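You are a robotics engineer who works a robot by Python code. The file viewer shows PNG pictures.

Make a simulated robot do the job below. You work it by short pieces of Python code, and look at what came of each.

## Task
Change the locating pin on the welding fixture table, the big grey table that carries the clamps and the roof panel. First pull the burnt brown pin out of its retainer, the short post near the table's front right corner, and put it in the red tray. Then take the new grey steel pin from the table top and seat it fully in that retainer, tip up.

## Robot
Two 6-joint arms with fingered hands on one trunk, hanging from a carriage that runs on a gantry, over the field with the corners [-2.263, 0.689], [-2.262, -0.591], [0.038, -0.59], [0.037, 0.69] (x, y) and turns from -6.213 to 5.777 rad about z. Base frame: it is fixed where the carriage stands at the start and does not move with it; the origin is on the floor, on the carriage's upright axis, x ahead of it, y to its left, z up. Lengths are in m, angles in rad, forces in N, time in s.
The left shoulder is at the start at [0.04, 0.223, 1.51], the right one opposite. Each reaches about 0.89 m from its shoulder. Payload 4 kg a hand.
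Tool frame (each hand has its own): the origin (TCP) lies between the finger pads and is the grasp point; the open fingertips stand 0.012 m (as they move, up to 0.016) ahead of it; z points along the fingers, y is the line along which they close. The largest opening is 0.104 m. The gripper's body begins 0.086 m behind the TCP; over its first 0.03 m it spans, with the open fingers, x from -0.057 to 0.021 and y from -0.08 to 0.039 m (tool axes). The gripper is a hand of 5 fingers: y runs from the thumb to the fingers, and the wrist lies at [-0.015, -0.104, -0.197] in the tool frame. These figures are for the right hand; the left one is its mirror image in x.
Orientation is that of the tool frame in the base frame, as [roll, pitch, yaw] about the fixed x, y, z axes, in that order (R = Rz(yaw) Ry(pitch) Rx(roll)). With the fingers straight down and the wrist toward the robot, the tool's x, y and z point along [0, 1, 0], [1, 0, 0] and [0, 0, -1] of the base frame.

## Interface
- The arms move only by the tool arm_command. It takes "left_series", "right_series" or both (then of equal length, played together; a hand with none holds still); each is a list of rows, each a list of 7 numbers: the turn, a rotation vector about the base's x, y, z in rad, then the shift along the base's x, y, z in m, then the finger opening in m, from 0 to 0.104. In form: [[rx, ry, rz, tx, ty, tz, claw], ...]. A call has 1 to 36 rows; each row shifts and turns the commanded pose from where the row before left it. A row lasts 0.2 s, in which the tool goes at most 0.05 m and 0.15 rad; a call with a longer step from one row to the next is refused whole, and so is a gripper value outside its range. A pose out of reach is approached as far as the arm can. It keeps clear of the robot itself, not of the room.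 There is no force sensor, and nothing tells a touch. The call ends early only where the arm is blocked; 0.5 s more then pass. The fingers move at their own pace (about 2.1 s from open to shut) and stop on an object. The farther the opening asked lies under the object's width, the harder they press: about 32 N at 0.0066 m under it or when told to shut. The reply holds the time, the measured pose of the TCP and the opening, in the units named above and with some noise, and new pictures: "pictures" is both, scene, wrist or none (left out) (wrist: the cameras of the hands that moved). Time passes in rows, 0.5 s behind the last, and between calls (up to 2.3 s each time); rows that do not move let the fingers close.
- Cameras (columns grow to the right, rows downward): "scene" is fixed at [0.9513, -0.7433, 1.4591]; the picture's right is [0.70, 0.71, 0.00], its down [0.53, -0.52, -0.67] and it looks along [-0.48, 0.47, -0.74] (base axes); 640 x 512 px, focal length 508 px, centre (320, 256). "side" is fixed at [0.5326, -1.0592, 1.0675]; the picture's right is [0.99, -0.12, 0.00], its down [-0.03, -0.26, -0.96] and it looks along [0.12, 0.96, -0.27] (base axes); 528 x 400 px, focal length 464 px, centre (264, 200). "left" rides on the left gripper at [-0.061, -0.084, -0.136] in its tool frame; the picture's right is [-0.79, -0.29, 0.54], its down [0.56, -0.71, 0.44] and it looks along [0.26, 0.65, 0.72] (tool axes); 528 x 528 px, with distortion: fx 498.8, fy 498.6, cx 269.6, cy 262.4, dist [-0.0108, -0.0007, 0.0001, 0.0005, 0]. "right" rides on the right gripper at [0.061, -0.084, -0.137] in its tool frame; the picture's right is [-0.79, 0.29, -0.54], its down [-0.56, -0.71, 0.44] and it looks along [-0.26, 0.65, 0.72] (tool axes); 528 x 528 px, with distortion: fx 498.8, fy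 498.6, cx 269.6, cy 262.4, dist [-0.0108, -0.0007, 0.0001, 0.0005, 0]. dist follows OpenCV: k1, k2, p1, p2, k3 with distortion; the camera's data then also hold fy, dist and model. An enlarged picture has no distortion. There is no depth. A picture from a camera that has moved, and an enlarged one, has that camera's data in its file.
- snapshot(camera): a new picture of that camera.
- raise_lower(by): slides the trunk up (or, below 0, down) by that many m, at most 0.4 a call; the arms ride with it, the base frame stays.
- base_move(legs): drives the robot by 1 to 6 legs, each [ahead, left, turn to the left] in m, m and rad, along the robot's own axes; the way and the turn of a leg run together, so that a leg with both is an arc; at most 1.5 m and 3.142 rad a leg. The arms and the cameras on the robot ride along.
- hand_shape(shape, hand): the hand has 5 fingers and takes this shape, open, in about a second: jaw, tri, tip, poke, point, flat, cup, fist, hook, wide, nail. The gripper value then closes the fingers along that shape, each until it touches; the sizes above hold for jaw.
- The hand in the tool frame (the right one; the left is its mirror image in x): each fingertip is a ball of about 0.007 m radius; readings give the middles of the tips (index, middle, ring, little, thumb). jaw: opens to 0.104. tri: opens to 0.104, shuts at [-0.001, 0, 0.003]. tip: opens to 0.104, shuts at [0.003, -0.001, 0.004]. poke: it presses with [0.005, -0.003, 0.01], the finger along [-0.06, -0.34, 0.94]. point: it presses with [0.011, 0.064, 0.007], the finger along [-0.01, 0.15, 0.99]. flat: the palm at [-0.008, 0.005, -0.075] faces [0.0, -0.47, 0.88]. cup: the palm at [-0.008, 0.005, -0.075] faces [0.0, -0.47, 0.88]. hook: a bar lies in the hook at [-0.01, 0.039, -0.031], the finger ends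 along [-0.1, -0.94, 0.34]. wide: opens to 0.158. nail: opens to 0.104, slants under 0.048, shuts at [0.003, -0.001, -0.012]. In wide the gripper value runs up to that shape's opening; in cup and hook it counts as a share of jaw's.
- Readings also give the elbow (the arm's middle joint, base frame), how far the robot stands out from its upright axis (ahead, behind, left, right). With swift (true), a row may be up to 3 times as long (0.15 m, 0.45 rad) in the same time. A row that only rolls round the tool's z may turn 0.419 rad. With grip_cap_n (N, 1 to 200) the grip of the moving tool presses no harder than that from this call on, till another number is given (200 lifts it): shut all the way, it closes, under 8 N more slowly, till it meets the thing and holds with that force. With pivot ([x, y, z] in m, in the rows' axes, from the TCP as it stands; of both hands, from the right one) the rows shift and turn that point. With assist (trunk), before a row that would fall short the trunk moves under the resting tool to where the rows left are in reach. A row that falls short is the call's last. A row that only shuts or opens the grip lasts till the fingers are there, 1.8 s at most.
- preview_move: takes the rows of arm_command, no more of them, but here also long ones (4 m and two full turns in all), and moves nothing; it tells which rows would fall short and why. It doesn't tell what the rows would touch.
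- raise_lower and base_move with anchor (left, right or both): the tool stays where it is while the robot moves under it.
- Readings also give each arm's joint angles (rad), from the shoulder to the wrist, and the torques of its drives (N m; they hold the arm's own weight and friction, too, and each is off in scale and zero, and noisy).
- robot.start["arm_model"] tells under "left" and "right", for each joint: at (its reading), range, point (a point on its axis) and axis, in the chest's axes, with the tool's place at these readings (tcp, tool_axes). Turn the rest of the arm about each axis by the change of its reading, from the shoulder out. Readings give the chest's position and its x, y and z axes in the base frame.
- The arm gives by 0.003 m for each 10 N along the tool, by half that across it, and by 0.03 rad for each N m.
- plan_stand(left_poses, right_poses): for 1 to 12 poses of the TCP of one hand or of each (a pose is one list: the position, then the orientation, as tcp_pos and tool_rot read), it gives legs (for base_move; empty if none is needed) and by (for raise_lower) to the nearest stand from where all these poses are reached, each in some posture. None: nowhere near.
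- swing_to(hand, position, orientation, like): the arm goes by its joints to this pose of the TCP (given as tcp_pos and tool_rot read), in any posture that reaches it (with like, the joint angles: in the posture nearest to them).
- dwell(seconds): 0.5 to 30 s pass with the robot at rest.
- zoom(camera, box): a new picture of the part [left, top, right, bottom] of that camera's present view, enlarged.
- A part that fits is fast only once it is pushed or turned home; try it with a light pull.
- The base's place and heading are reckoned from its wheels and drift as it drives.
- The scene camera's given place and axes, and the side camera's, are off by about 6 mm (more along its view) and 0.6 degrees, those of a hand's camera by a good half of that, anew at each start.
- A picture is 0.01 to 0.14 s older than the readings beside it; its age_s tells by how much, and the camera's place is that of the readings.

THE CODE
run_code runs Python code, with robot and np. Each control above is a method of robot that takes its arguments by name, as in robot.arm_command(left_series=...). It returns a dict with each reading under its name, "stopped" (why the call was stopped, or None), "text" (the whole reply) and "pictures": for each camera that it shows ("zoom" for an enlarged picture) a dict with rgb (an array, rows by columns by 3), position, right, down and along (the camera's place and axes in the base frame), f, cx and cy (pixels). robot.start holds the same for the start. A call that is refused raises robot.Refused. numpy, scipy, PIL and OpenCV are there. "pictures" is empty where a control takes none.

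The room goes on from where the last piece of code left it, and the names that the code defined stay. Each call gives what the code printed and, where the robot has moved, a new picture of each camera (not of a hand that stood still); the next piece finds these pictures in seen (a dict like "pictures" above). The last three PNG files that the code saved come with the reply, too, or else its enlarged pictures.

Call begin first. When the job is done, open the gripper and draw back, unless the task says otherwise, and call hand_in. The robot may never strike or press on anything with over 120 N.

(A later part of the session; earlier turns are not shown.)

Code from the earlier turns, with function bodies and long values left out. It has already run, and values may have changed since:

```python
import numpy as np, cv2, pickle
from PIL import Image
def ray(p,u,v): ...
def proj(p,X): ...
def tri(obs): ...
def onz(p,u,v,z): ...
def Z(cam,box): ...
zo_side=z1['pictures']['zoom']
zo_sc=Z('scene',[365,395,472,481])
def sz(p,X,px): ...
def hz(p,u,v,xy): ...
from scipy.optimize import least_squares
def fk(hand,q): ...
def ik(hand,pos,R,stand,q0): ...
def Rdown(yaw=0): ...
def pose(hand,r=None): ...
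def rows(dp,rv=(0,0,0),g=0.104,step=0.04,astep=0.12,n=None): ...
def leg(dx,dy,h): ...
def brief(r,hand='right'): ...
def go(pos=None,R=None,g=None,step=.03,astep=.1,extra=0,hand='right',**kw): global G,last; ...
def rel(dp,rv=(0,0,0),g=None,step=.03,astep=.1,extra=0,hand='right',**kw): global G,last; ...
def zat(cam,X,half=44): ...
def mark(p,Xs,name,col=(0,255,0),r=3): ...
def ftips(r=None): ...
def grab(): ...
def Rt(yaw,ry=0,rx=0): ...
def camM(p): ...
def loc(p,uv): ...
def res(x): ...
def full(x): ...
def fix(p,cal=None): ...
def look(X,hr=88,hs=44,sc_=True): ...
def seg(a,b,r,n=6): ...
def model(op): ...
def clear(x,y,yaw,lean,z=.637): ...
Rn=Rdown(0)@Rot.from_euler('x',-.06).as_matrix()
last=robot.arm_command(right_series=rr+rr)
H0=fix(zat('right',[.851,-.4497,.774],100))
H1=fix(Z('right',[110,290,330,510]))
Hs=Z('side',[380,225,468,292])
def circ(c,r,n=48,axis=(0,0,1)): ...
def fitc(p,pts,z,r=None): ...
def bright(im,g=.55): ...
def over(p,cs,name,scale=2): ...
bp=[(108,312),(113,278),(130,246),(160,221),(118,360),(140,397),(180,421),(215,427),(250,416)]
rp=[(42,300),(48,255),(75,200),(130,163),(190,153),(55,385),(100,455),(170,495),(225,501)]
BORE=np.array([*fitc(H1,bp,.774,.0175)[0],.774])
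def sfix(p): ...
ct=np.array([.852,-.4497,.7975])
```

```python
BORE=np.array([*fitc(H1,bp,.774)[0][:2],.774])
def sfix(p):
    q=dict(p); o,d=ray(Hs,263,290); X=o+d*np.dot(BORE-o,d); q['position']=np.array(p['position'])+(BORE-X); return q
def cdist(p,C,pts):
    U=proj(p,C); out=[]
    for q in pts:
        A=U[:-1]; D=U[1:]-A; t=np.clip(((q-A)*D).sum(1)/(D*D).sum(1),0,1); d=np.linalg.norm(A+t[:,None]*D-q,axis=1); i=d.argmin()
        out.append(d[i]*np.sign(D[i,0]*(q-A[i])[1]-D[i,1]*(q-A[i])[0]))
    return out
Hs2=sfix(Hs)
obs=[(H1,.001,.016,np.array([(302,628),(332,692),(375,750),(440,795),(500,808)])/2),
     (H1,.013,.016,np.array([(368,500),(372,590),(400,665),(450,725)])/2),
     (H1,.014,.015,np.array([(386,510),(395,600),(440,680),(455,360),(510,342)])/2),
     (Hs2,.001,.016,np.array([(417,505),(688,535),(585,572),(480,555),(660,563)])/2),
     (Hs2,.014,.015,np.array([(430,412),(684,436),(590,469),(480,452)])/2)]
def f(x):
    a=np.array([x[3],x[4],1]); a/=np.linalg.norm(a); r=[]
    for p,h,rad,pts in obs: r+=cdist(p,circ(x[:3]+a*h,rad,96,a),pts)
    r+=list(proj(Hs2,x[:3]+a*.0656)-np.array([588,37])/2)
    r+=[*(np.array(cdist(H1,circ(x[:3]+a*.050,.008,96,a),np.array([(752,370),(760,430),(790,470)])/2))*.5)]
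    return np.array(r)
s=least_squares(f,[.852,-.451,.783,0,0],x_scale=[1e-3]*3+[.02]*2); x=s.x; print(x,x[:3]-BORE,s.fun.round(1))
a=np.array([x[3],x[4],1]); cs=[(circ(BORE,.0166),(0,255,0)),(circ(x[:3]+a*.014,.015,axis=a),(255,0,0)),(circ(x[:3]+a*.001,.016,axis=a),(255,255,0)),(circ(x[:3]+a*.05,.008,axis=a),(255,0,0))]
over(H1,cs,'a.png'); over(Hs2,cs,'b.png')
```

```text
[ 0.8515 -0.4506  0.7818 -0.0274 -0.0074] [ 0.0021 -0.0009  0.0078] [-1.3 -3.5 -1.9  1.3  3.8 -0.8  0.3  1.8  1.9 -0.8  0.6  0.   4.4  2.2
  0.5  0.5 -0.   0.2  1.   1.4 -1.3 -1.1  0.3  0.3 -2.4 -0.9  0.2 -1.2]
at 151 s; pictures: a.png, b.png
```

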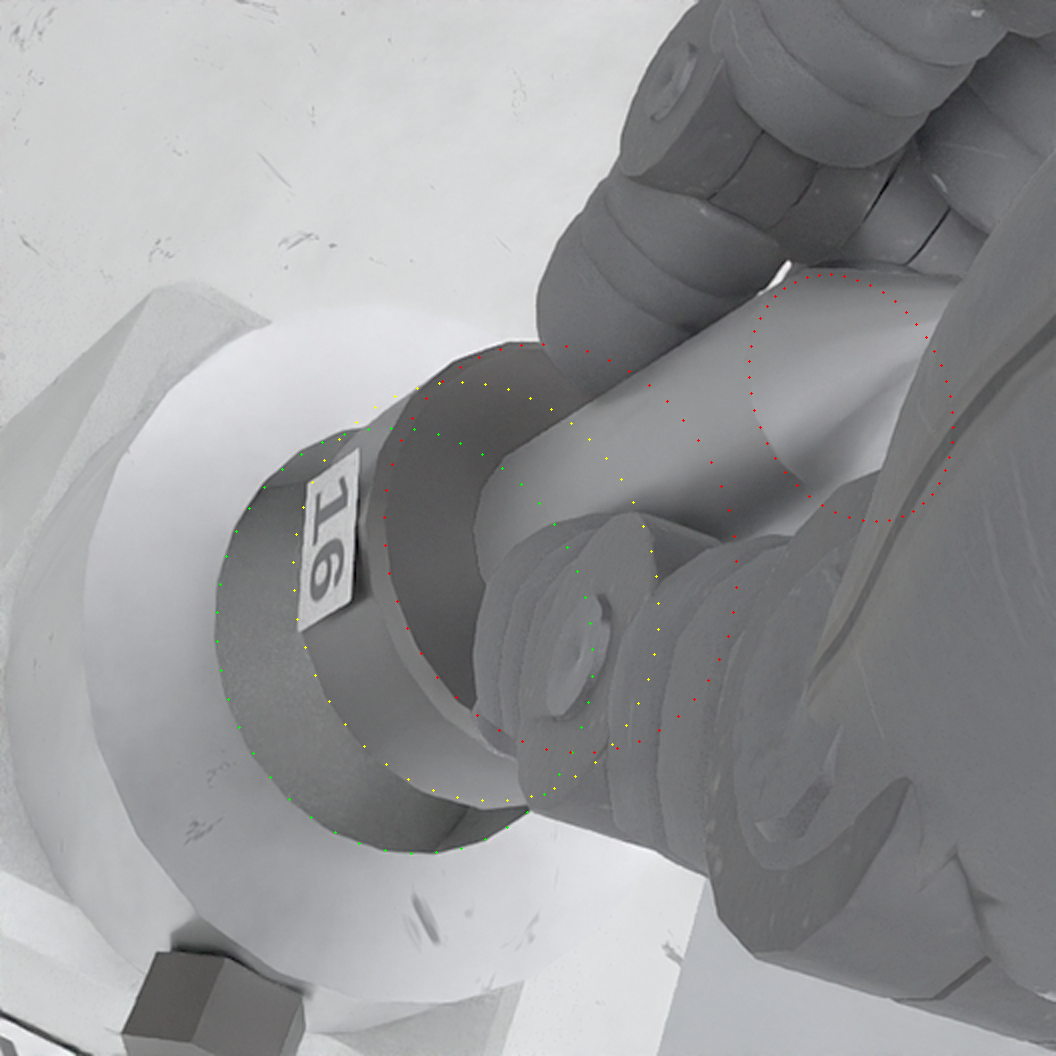

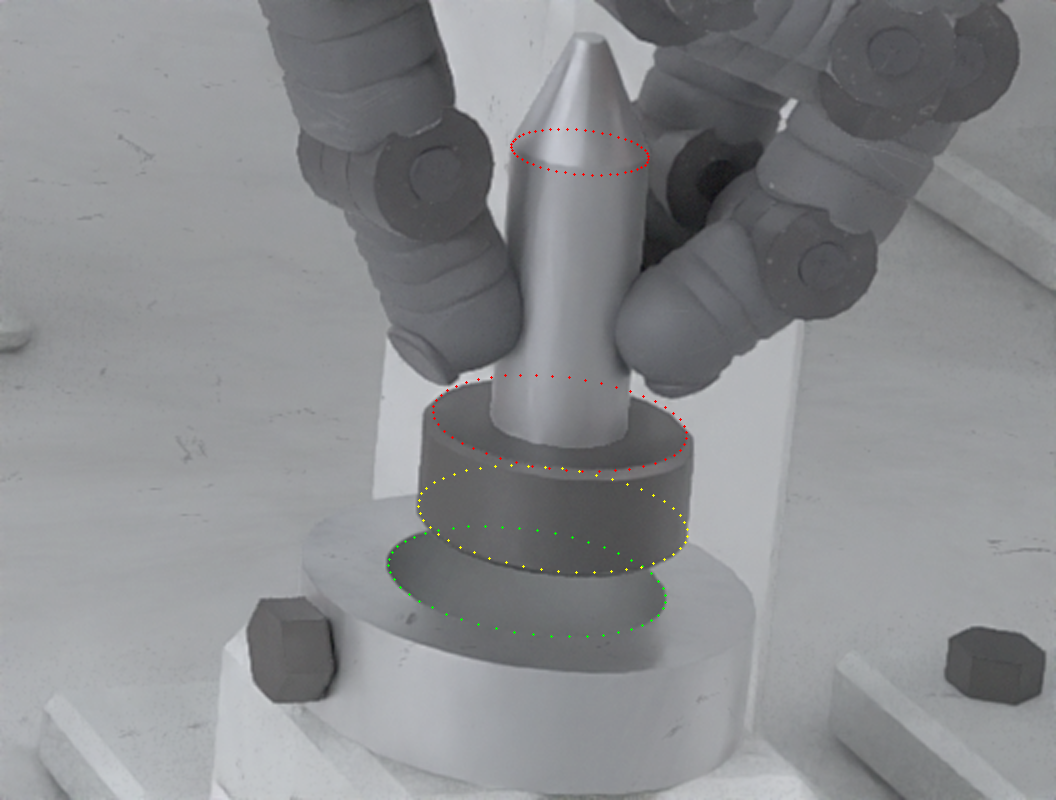

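```python
p,R=pose('right'); piv=x[:3]-p; print(piv)
PIN_T=(R.T@piv,R.T@a)
rel([-.0021,.0009,-.0045],rv=[-.007,.027,0],step=.002,extra=2,pivot=[float(v) for v in piv])
def views():
    global H1,Hs
    H1=fix(Z('right',[110,290,330,510])); Hn=Z('side',[380,225,468,292])
    Image.fromarray(cv2.resize(bright(H1['rgb']),None,fx=2,fy=2,interpolation=cv2.INTER_CUBIC)).save('a.png')
    Image.fromarray(cv2.resize(bright(Hn['rgb']),None,fx=2,fy=2,interpolation=cv2.INTER_CUBIC)).save('b.png')
    return H1,Hn
H1,Hn=views(); p,R=pose('right'); print(p+R@PIN_T[0]-BORE,R@PIN_T[1])
```

```text
[-0.0012 -0.0018 -0.0344]
t 152.4 stopped None pos [0.852, -0.446, 0.8102] rot [3.105, 0.007, 1.568] w 0.007 chest [0.0285, -0.3304, 1.2114]
  q [0.637, 0.387, 0.0, 1.049, 0.052, -1.08, 0.4] tau [18.86, 8.64, 0.16, 8.11, -1.19, 0.74, 0.07]
[0.0006 0.0018 0.0018] [-0.0044 -0.0034  1.0004]
at 152 s; pictures: scene, right, side, a.png, b.png
```

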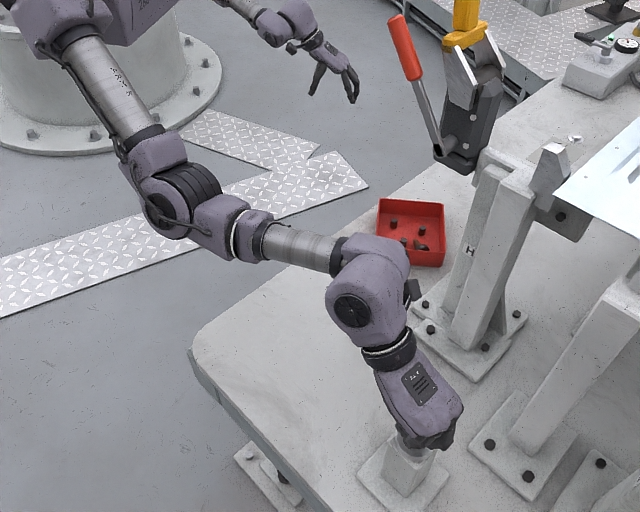

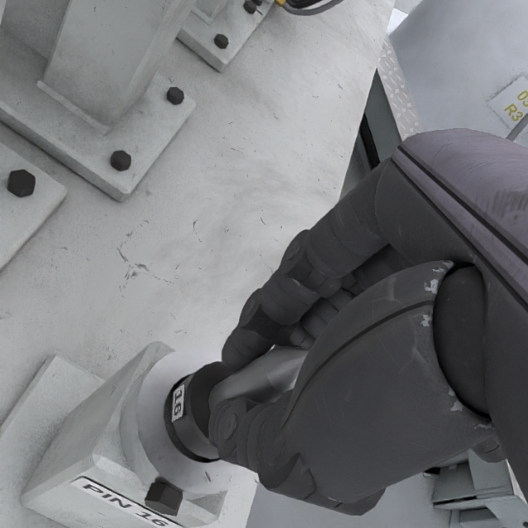

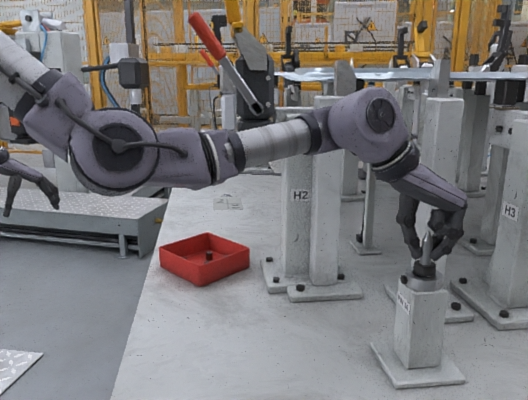

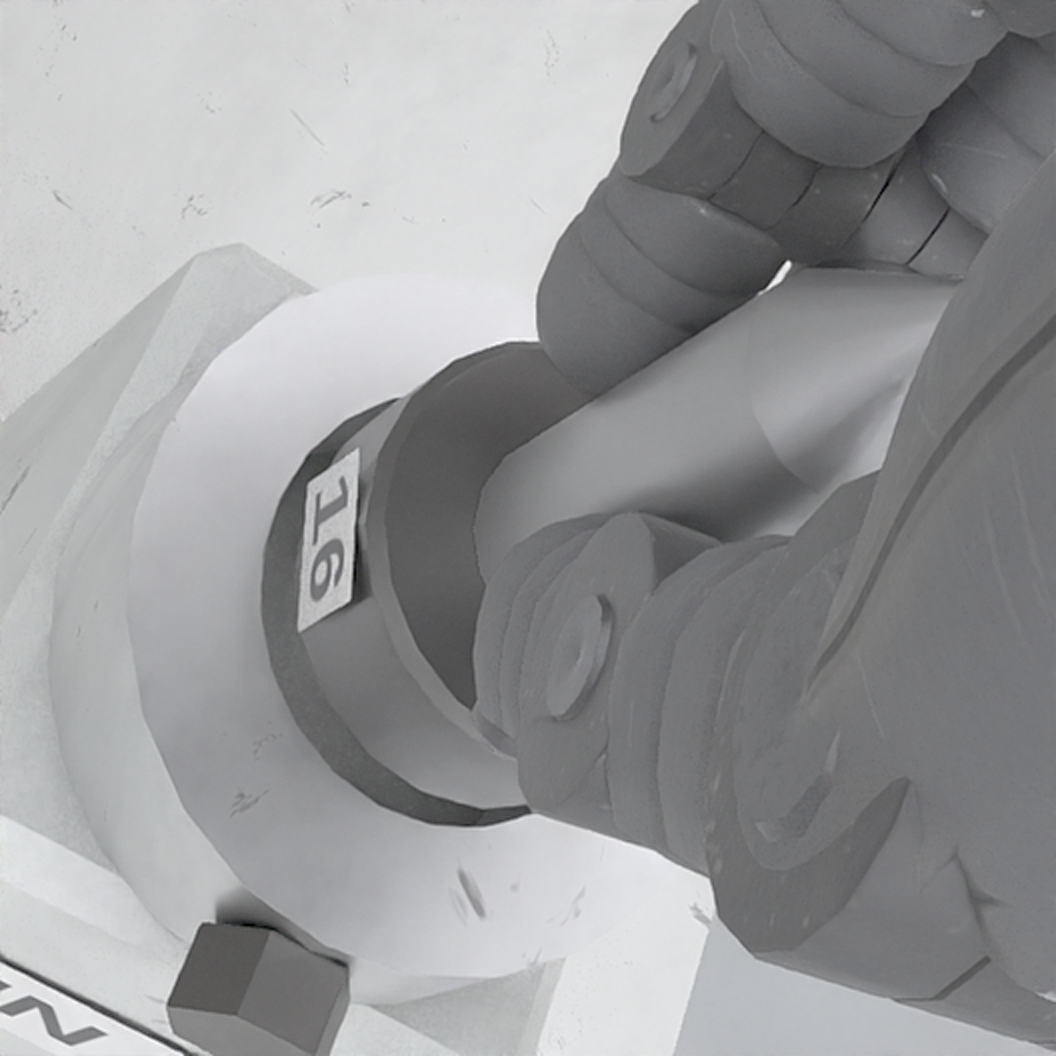

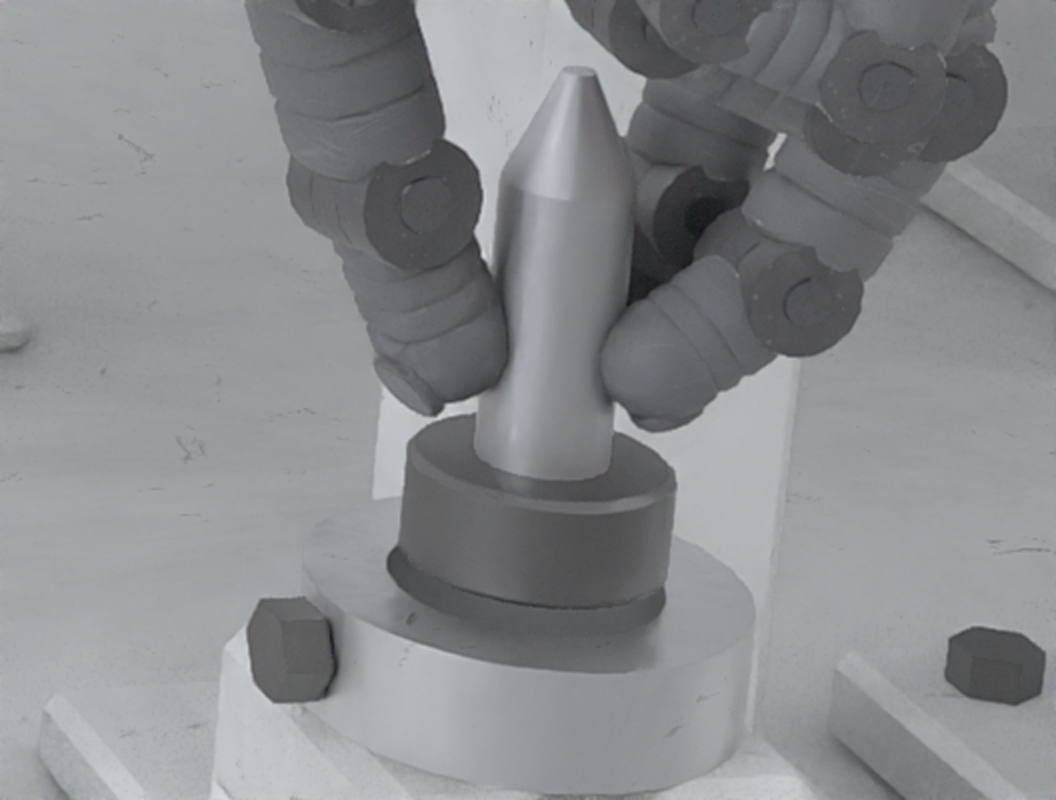

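```python
def measure(H1,Hn,bpts,side):
    global BORE
    bf_,e=fitc(H1,np.array(bpts)/2,.774); print('bore',bf_,e)
    BORE=np.array([*fitc(H1,np.array(bpts)/2,.774,.0166)[0],.774]); Hs2=sfix(Hn)
    ob=[(H1,o[1],o[2],o[3]) for o in obs[:3]]+[(Hs2,.001,.016,np.array(side[0])/2),(Hs2,.014,.015,np.array(side[1])/2)]
    def f(x):
        a=np.array([x[3],x[4],1]); a/=np.linalg.norm(a); r=[]
        for p,h,rad,pts in ob: r+=cdist(p,circ(x[:3]+a*h,rad,96,a),pts)
        r+=list(proj(Hs2,x[:3]+a*.0656)-np.array(side[2])/2)
        r+=[*(np.array(cdist(H1,circ(x[:3]+a*.050,.008,96,a),np.array([(752,370),(760,430),(790,470)])/2))*.5)]
        return np.array(r)
    s=least_squares(f,[*(BORE+[0,0,.003]),0,0],x_scale=[1e-3]*3+[.02]*2); print('off mm',(s.x[:3]-BORE)*1e3,'tilt',s.x[3:],s.fun.round(1)); return s.x
x=measure(H1,Hn,[(262,600),(268,535),(300,468),(350,420),(272,665),(315,750),(385,808),(450,825),(510,820)],
  ([(399,535),(667,567),(565,606),(460,588),(640,597)],[(412,445),(667,470),(572,503),(462,485)],(579,71)))
```

```text
bore [ 0.8506 -0.4504  0.0166] 7.019194325737568e-05
off mm [0.6012 0.0597 2.7864] tilt [-0.0057 -0.002 ] [-1.5 -3.7 -2.2  1.   3.5 -0.9  0.2  1.6  1.7 -0.8  0.5 -0.1  4.3  2.1
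  0.6 -0.4  0.1  0.9  0.2  2.4 -1.  -1.   1.   0.  -1.9 -0.7  0.4 -1.1]
at 152 s; pictures: none, as the robot has not moved
```

```python
rel([-.0005,0,-.001],step=.001)
rel([0,0,-.0045],step=.001,extra=1)
H1,Hn=views()
```

```text
t 153.2 stopped None pos [0.852, -0.4465, 0.8101] rot [3.105, 0.007, 1.568] w 0.007 chest [0.0285, -0.3304, 1.2114]
  q [0.635, 0.386, 0.0, 1.049, 0.051, -1.079, 0.401] tau [17.72, 8.72, 0.03, 7.69, -1.19, 0.88, 0.11]
t 154.5 stopped None pos [0.8517, -0.4463, 0.8061] rot [3.103, 0.01, 1.569] w 0.007 chest [0.0285, -0.3304, 1.2114]
  q [0.637, 0.384, 0.0, 1.033, 0.049, -1.063, 0.401] tau [18.01, 9.15, -0.14, 7.62, -1.21, 0.74, 0.15]
at 155 s; pictures: scene, right, side, a.png, b.png
```

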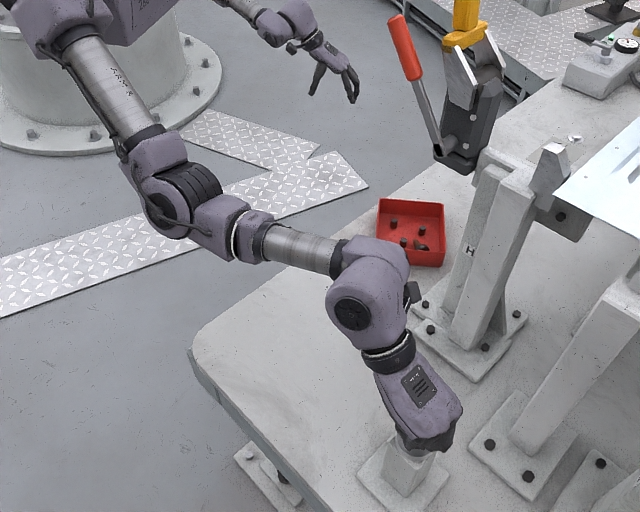

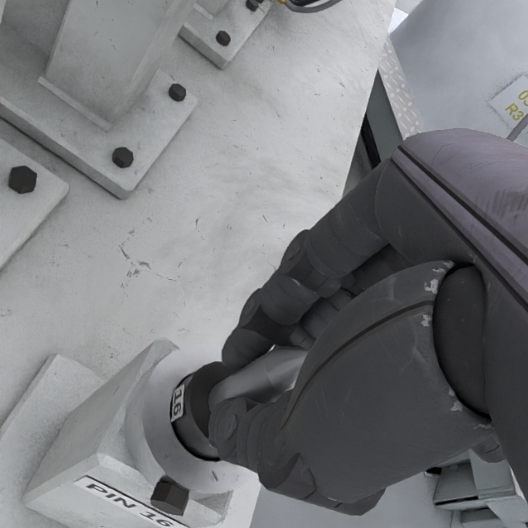

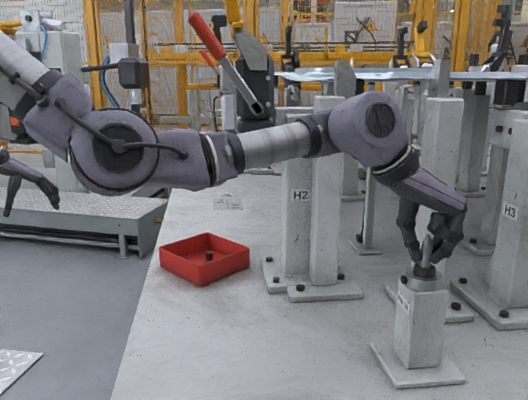

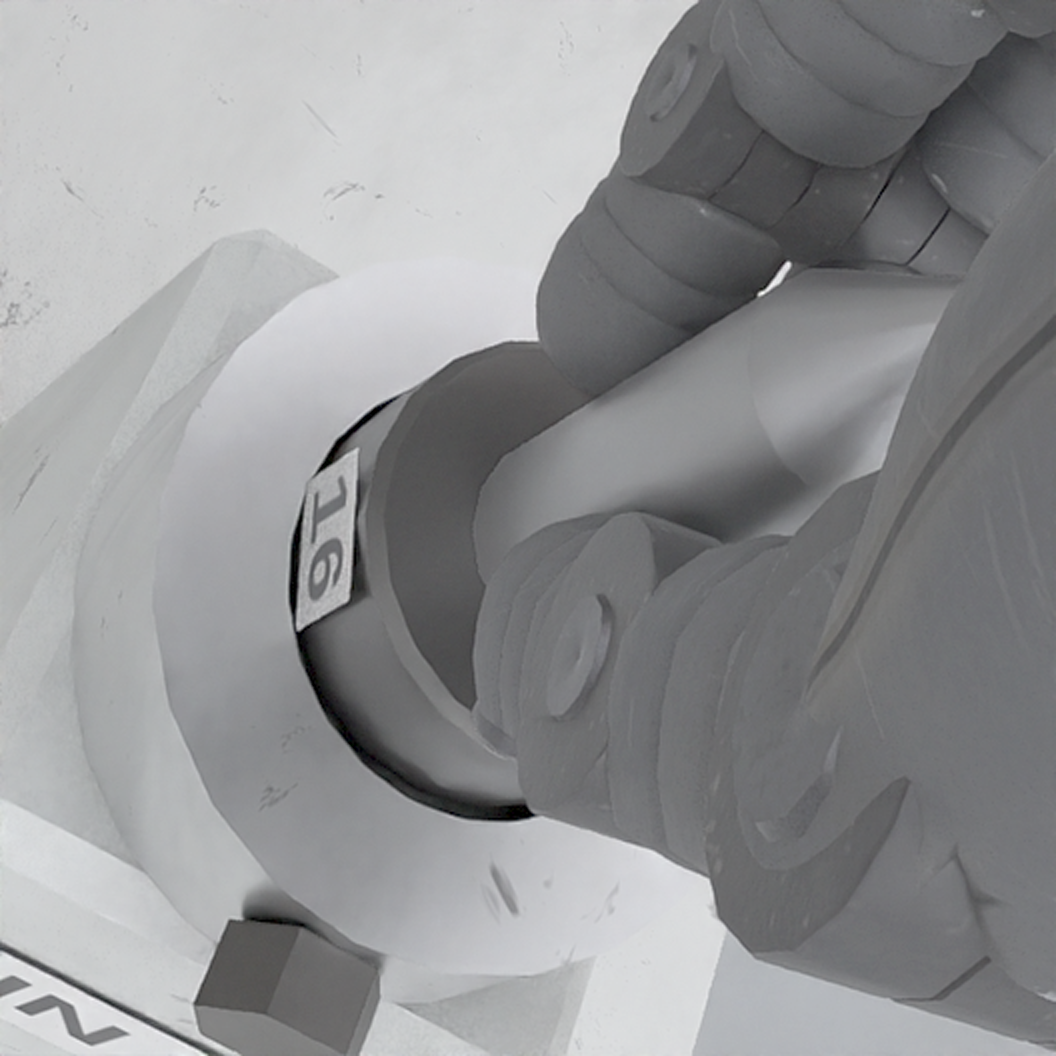

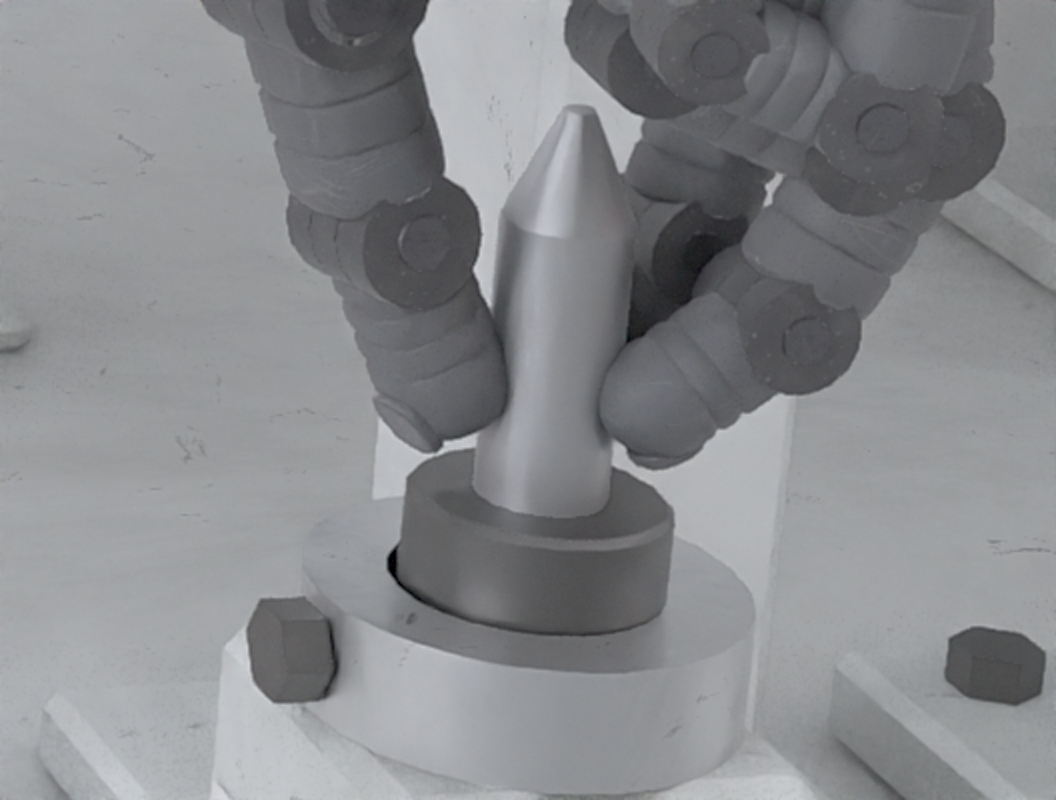

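```python
rel([-.0006,0,-.001],step=.002)
rel([0,0,-.006],step=.001,extra=1); print(last['right_fingertips'])
H1,Hn=views()
```

```text
t 155.2 stopped None pos [0.8522, -0.447, 0.8043] rot [3.105, 0.009, 1.567] w 0.007 chest [0.0284, -0.3304, 1.2114]
  q [0.634, 0.382, 0.0, 1.033, 0.047, -1.061, 0.401] tau [18.5, 9.4, -0.29, 7.4, -1.08, 0.76, 0.06]
t 156.6 stopped None pos [0.8517, -0.4461, 0.7992] rot [3.105, 0.009, 1.567] w 0.007 chest [0.0285, -0.3304, 1.2114]
  q [0.63, 0.38, 0.0, 1.021, 0.045, -1.045, 0.405] tau [18.3, 8.27, -0.13, 8.02, -1.15, 0.72, 0.1]
[[0.0056, 0.0073, 0.0042], [-0.0104, 0.0062, 0.0034], [-0.0274, -0.0042, -0.0648], [-0.0429, -0.0067, -0.0715], [-0.0002, -0.0161, 0.003]]
at 157 s; pictures: scene, right, side, a.png, b.png
```

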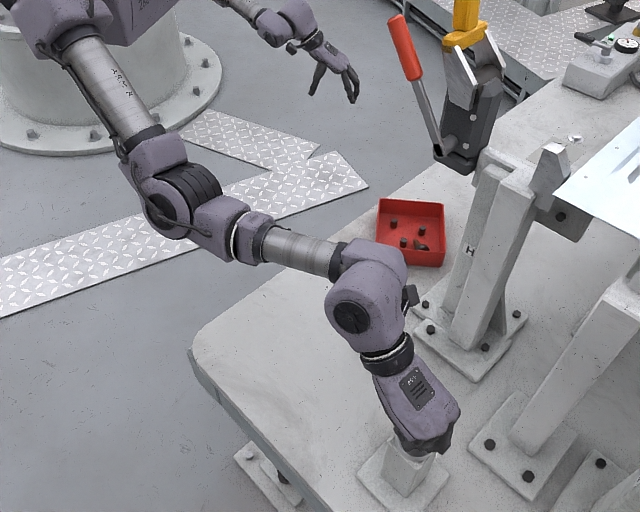

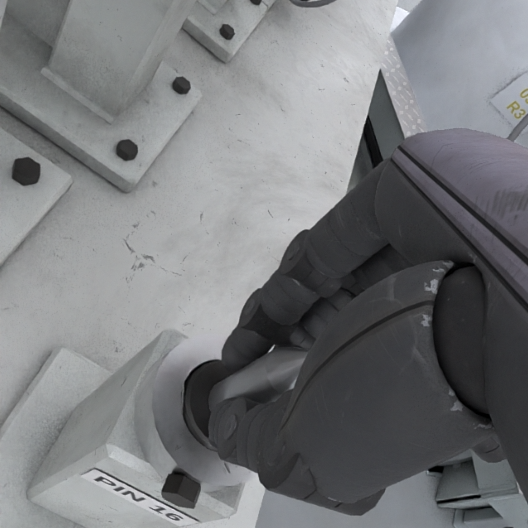

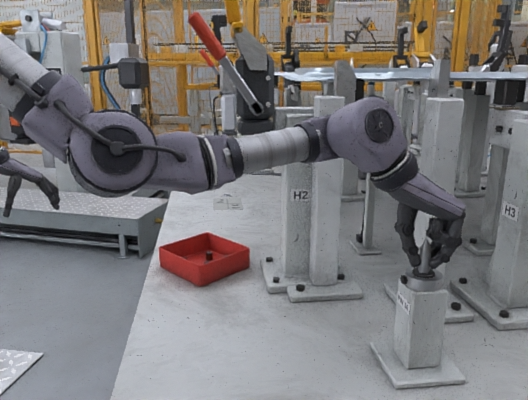

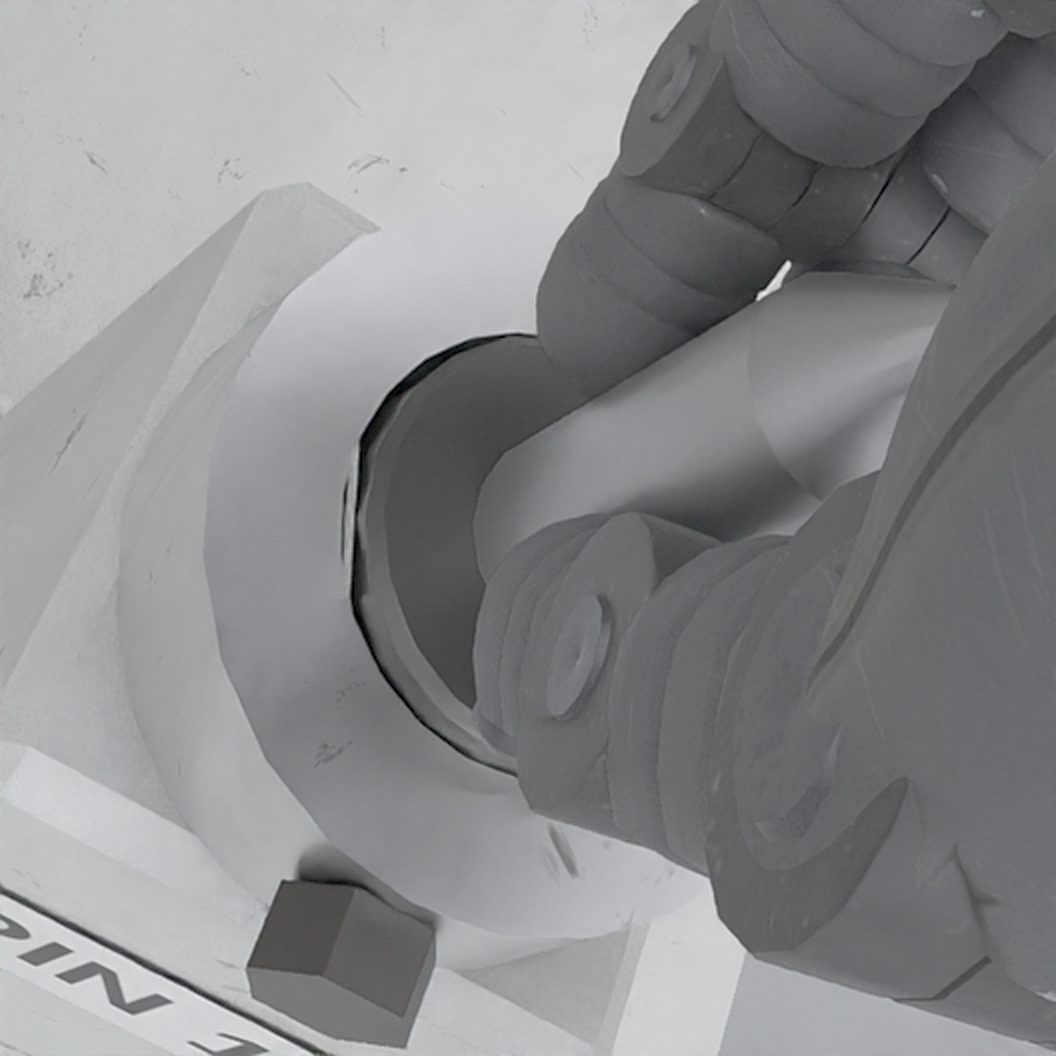

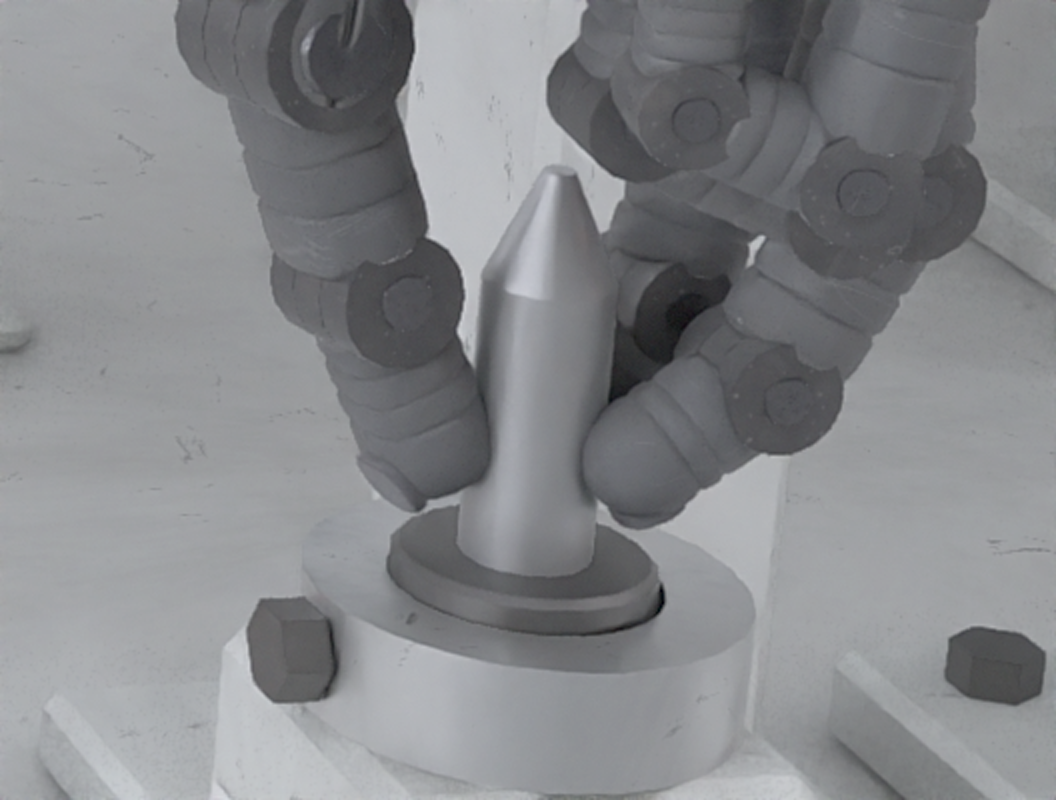

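```python
rel([.0004,0,-.0085],step=.001,extra=2); print(last['right_fingertips'])
H1,Hn=views()
```

```text
t 158.9 stopped None pos [0.85, -0.448, 0.7926] rot [3.103, 0.01, 1.568] w 0.0071 chest [0.0287, -0.3305, 1.2115]
  q [0.63, 0.377, 0.0, 1.0, 0.042, -1.025, 0.405] tau [17.15, 8.5, -0.34, 6.56, -0.84, 0.46, 0.05]
[[0.0056, 0.0073, 0.0042], [-0.0099, 0.0064, 0.0024], [-0.0274, -0.0042, -0.0648], [-0.0429, -0.0067, -0.0715], [-0.0002, -0.0161, 0.003]]
at 159 s; pictures: scene, right, side, a.png, b.png
```

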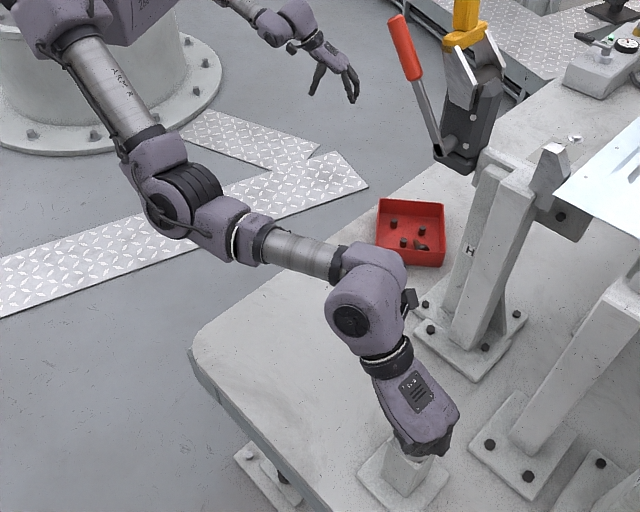

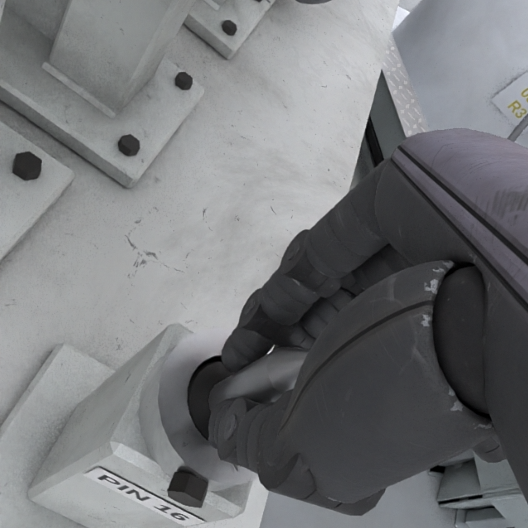

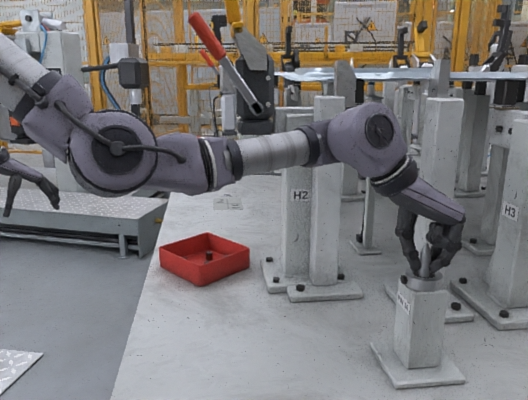

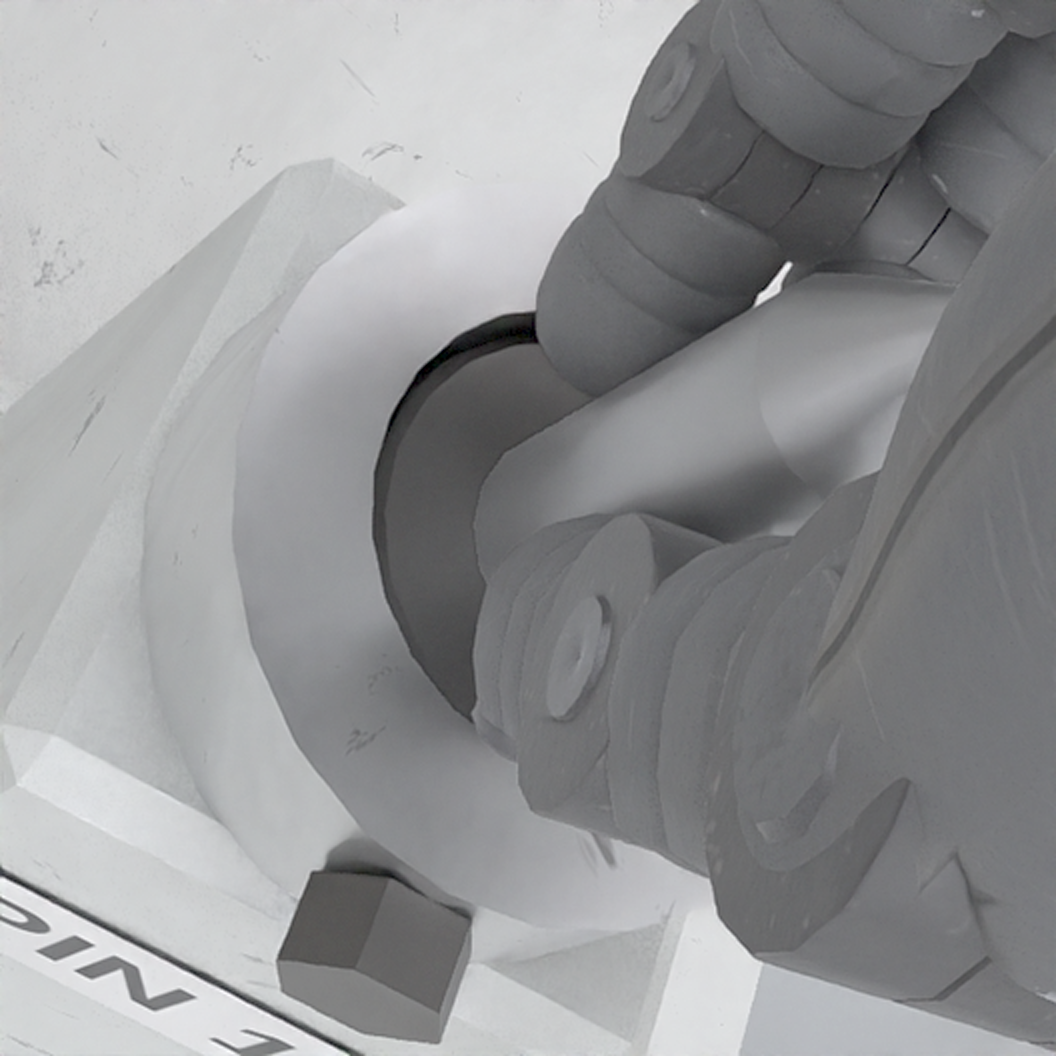

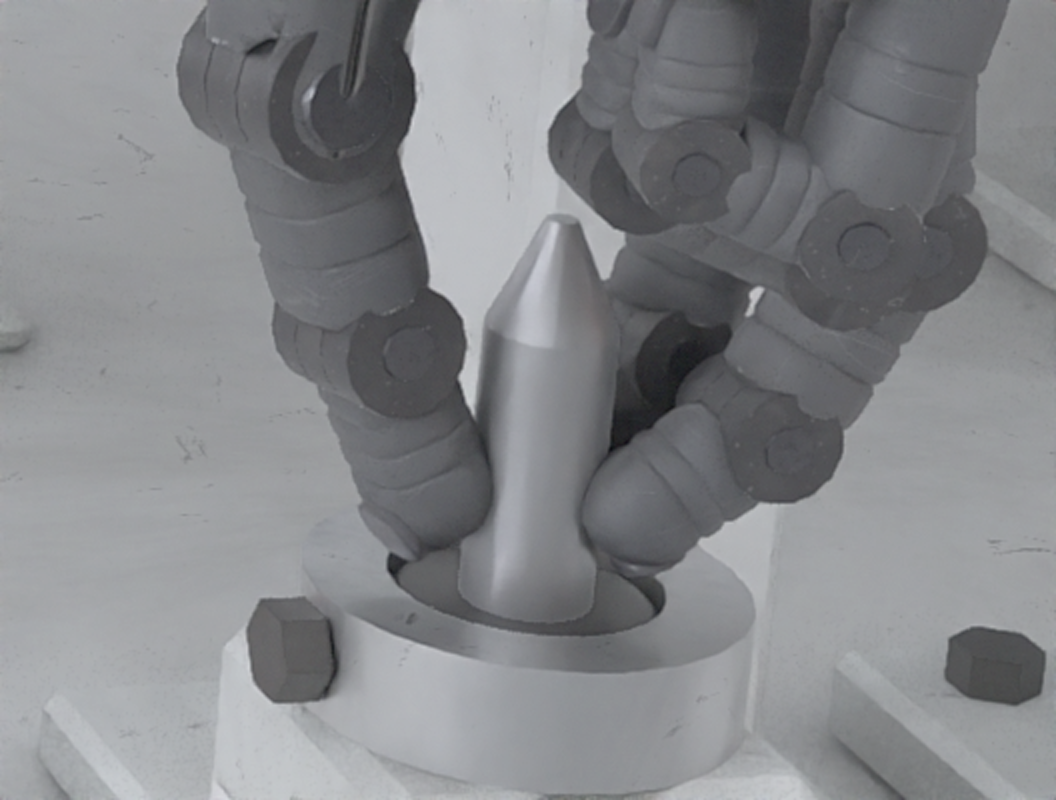

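```python
s0=Z('side',[380,225,468,292])
rel([0,0,-.0025],step=.001,extra=2)
s1=Z('side',[380,225,468,292])
rel([0,0,.003],step=.001,g=0.0) if False else None
rel([0,0,0],g=.04,extra=3)
s2=Z('side',[380,225,468,292])
Image.fromarray(bright(np.hstack([s['rgb'][60:,130:400] for s in (s0,s1,s2)]))).save('a.png')
```

```text
t 160.0 stopped None pos [0.8505, -0.4478, 0.7921] rot [3.103, 0.012, 1.567] w 0.007 chest [0.0289, -0.3307, 1.2115]
  q [0.63, 0.375, 0.0, 0.998, 0.04, -1.021, 0.407] tau [15.31, 7.1, -0.15, 5.47, -0.48, 0.31, 0.09]
t 162.2 stopped None pos [0.8511, -0.449, 0.788] rot [3.105, 0.01, 1.569] w 0.0418 chest [0.0286, -0.3305, 1.2114]
  q [0.632, 0.374, 0.0, 0.984, 0.038, -1.011, 0.405] tau [17.12, 8.99, -0.44, 7.81, -1.05, 0.62, 0.05]
at 162 s; pictures: scene, right, side, a.png
```

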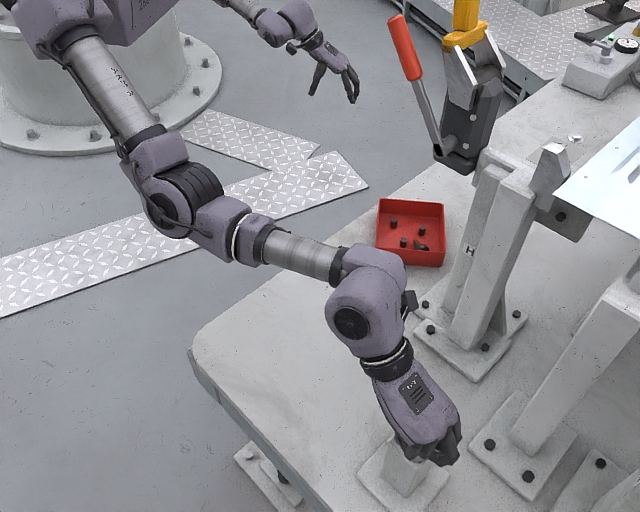

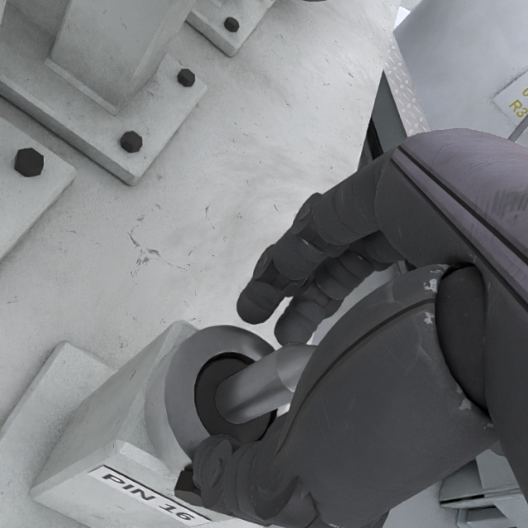

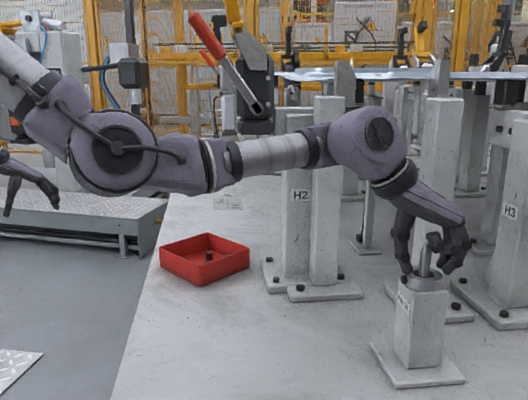

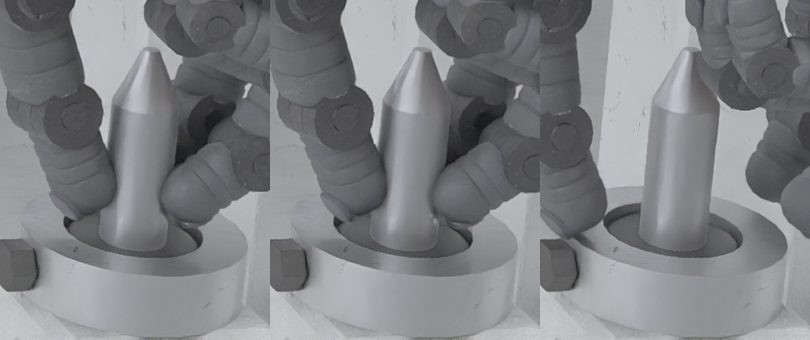

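```python
rel([0,0,.085],step=.01)
go([.70,-.48,.92],Rt(0),g=.1,step=.03,extra=2)
last=robot.dwell(seconds=2)
f1=Z('side',[380,230,480,330]); f2=Z('scene',[365,395,472,481]); f3=Z('scene',[355,180,475,276])
Image.fromarray(bright(np.hstack([zo_side['rgb'],f1['rgb']]),.7)).save('a.png')
Image.fromarray(np.hstack([zo_sc['rgb'],f2['rgb']])).save('b.png')
Image.fromarray(f3['rgb']).save('c.png')
```

```text
t 164.6 stopped None pos [0.8501, -0.4476, 0.8711] rot [3.104, 0.009, 1.569] w 0.0417 chest [0.0286, -0.3305, 1.2114]
  q [0.67, 0.417, 0.0, 1.189, 0.08, -1.251, 0.384] tau [18.22, 8.61, 0.04, 6.73, -0.97, 0.62, 0.08]
t 166.4 stopped None pos [0.7017, -0.4795, 0.9222] rot [3.138, 0.001, 1.569] w 0.0953 chest [0.0286, -0.3305, 1.2114]
  q [0.22, 0.675, 0.0, 1.991, 0.318, -1.635, 0.703] tau [11.21, 12.21, -0.04, 4.77, -1.02, 0.32, 0.01]
at 168 s; pictures: scene, right, side, a.png, b.png, c.png
```

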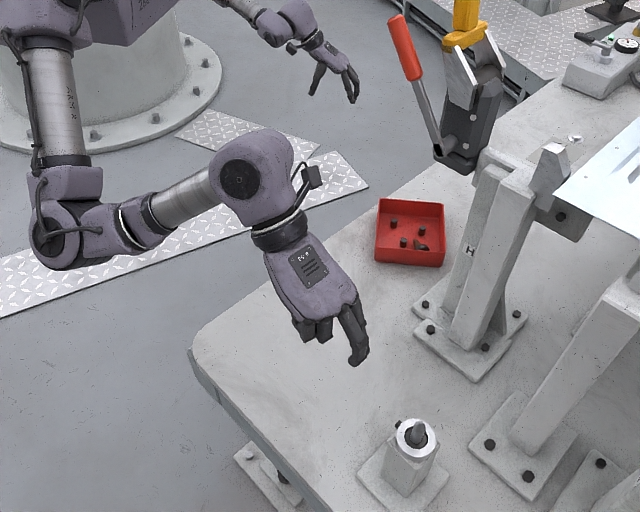

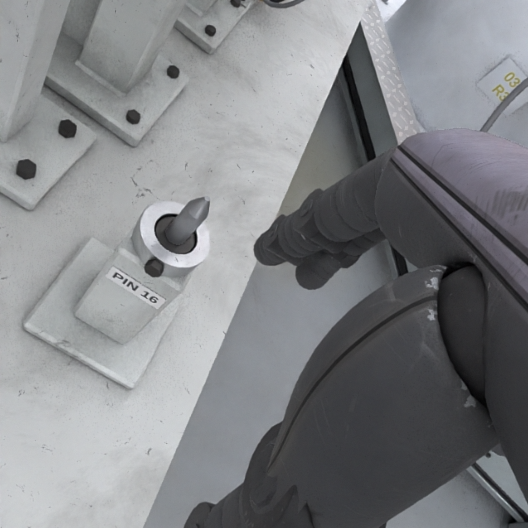

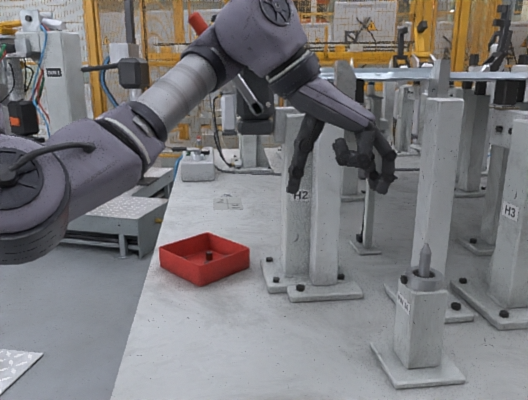

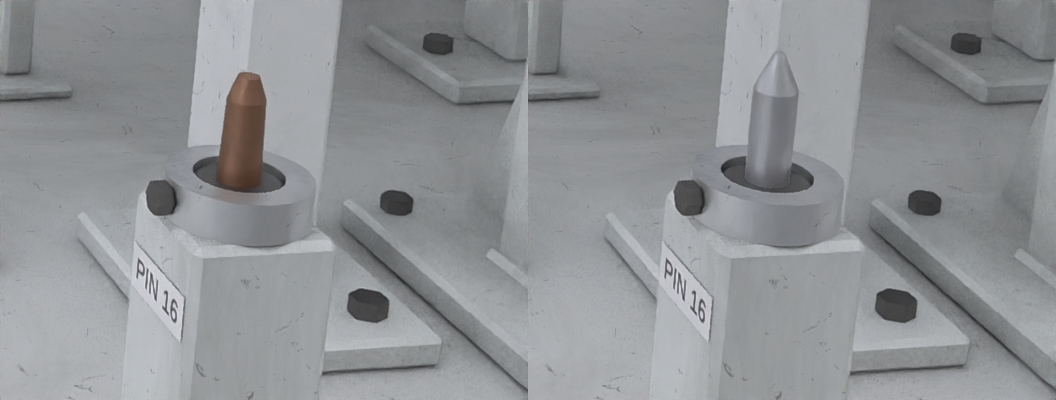

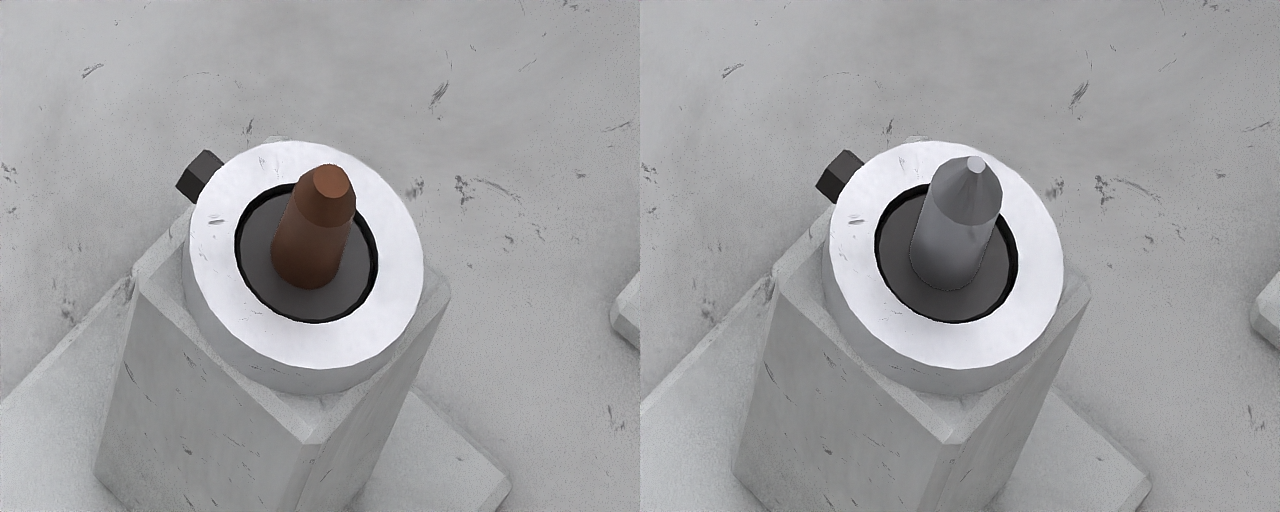

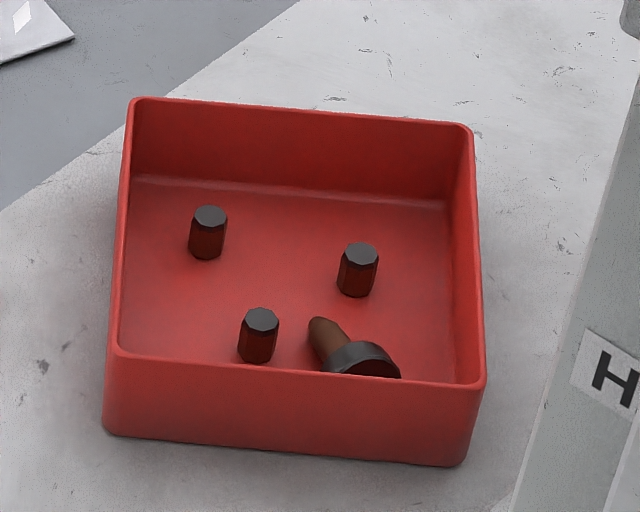

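Request:
hand_in()

```text
Handed in.
```

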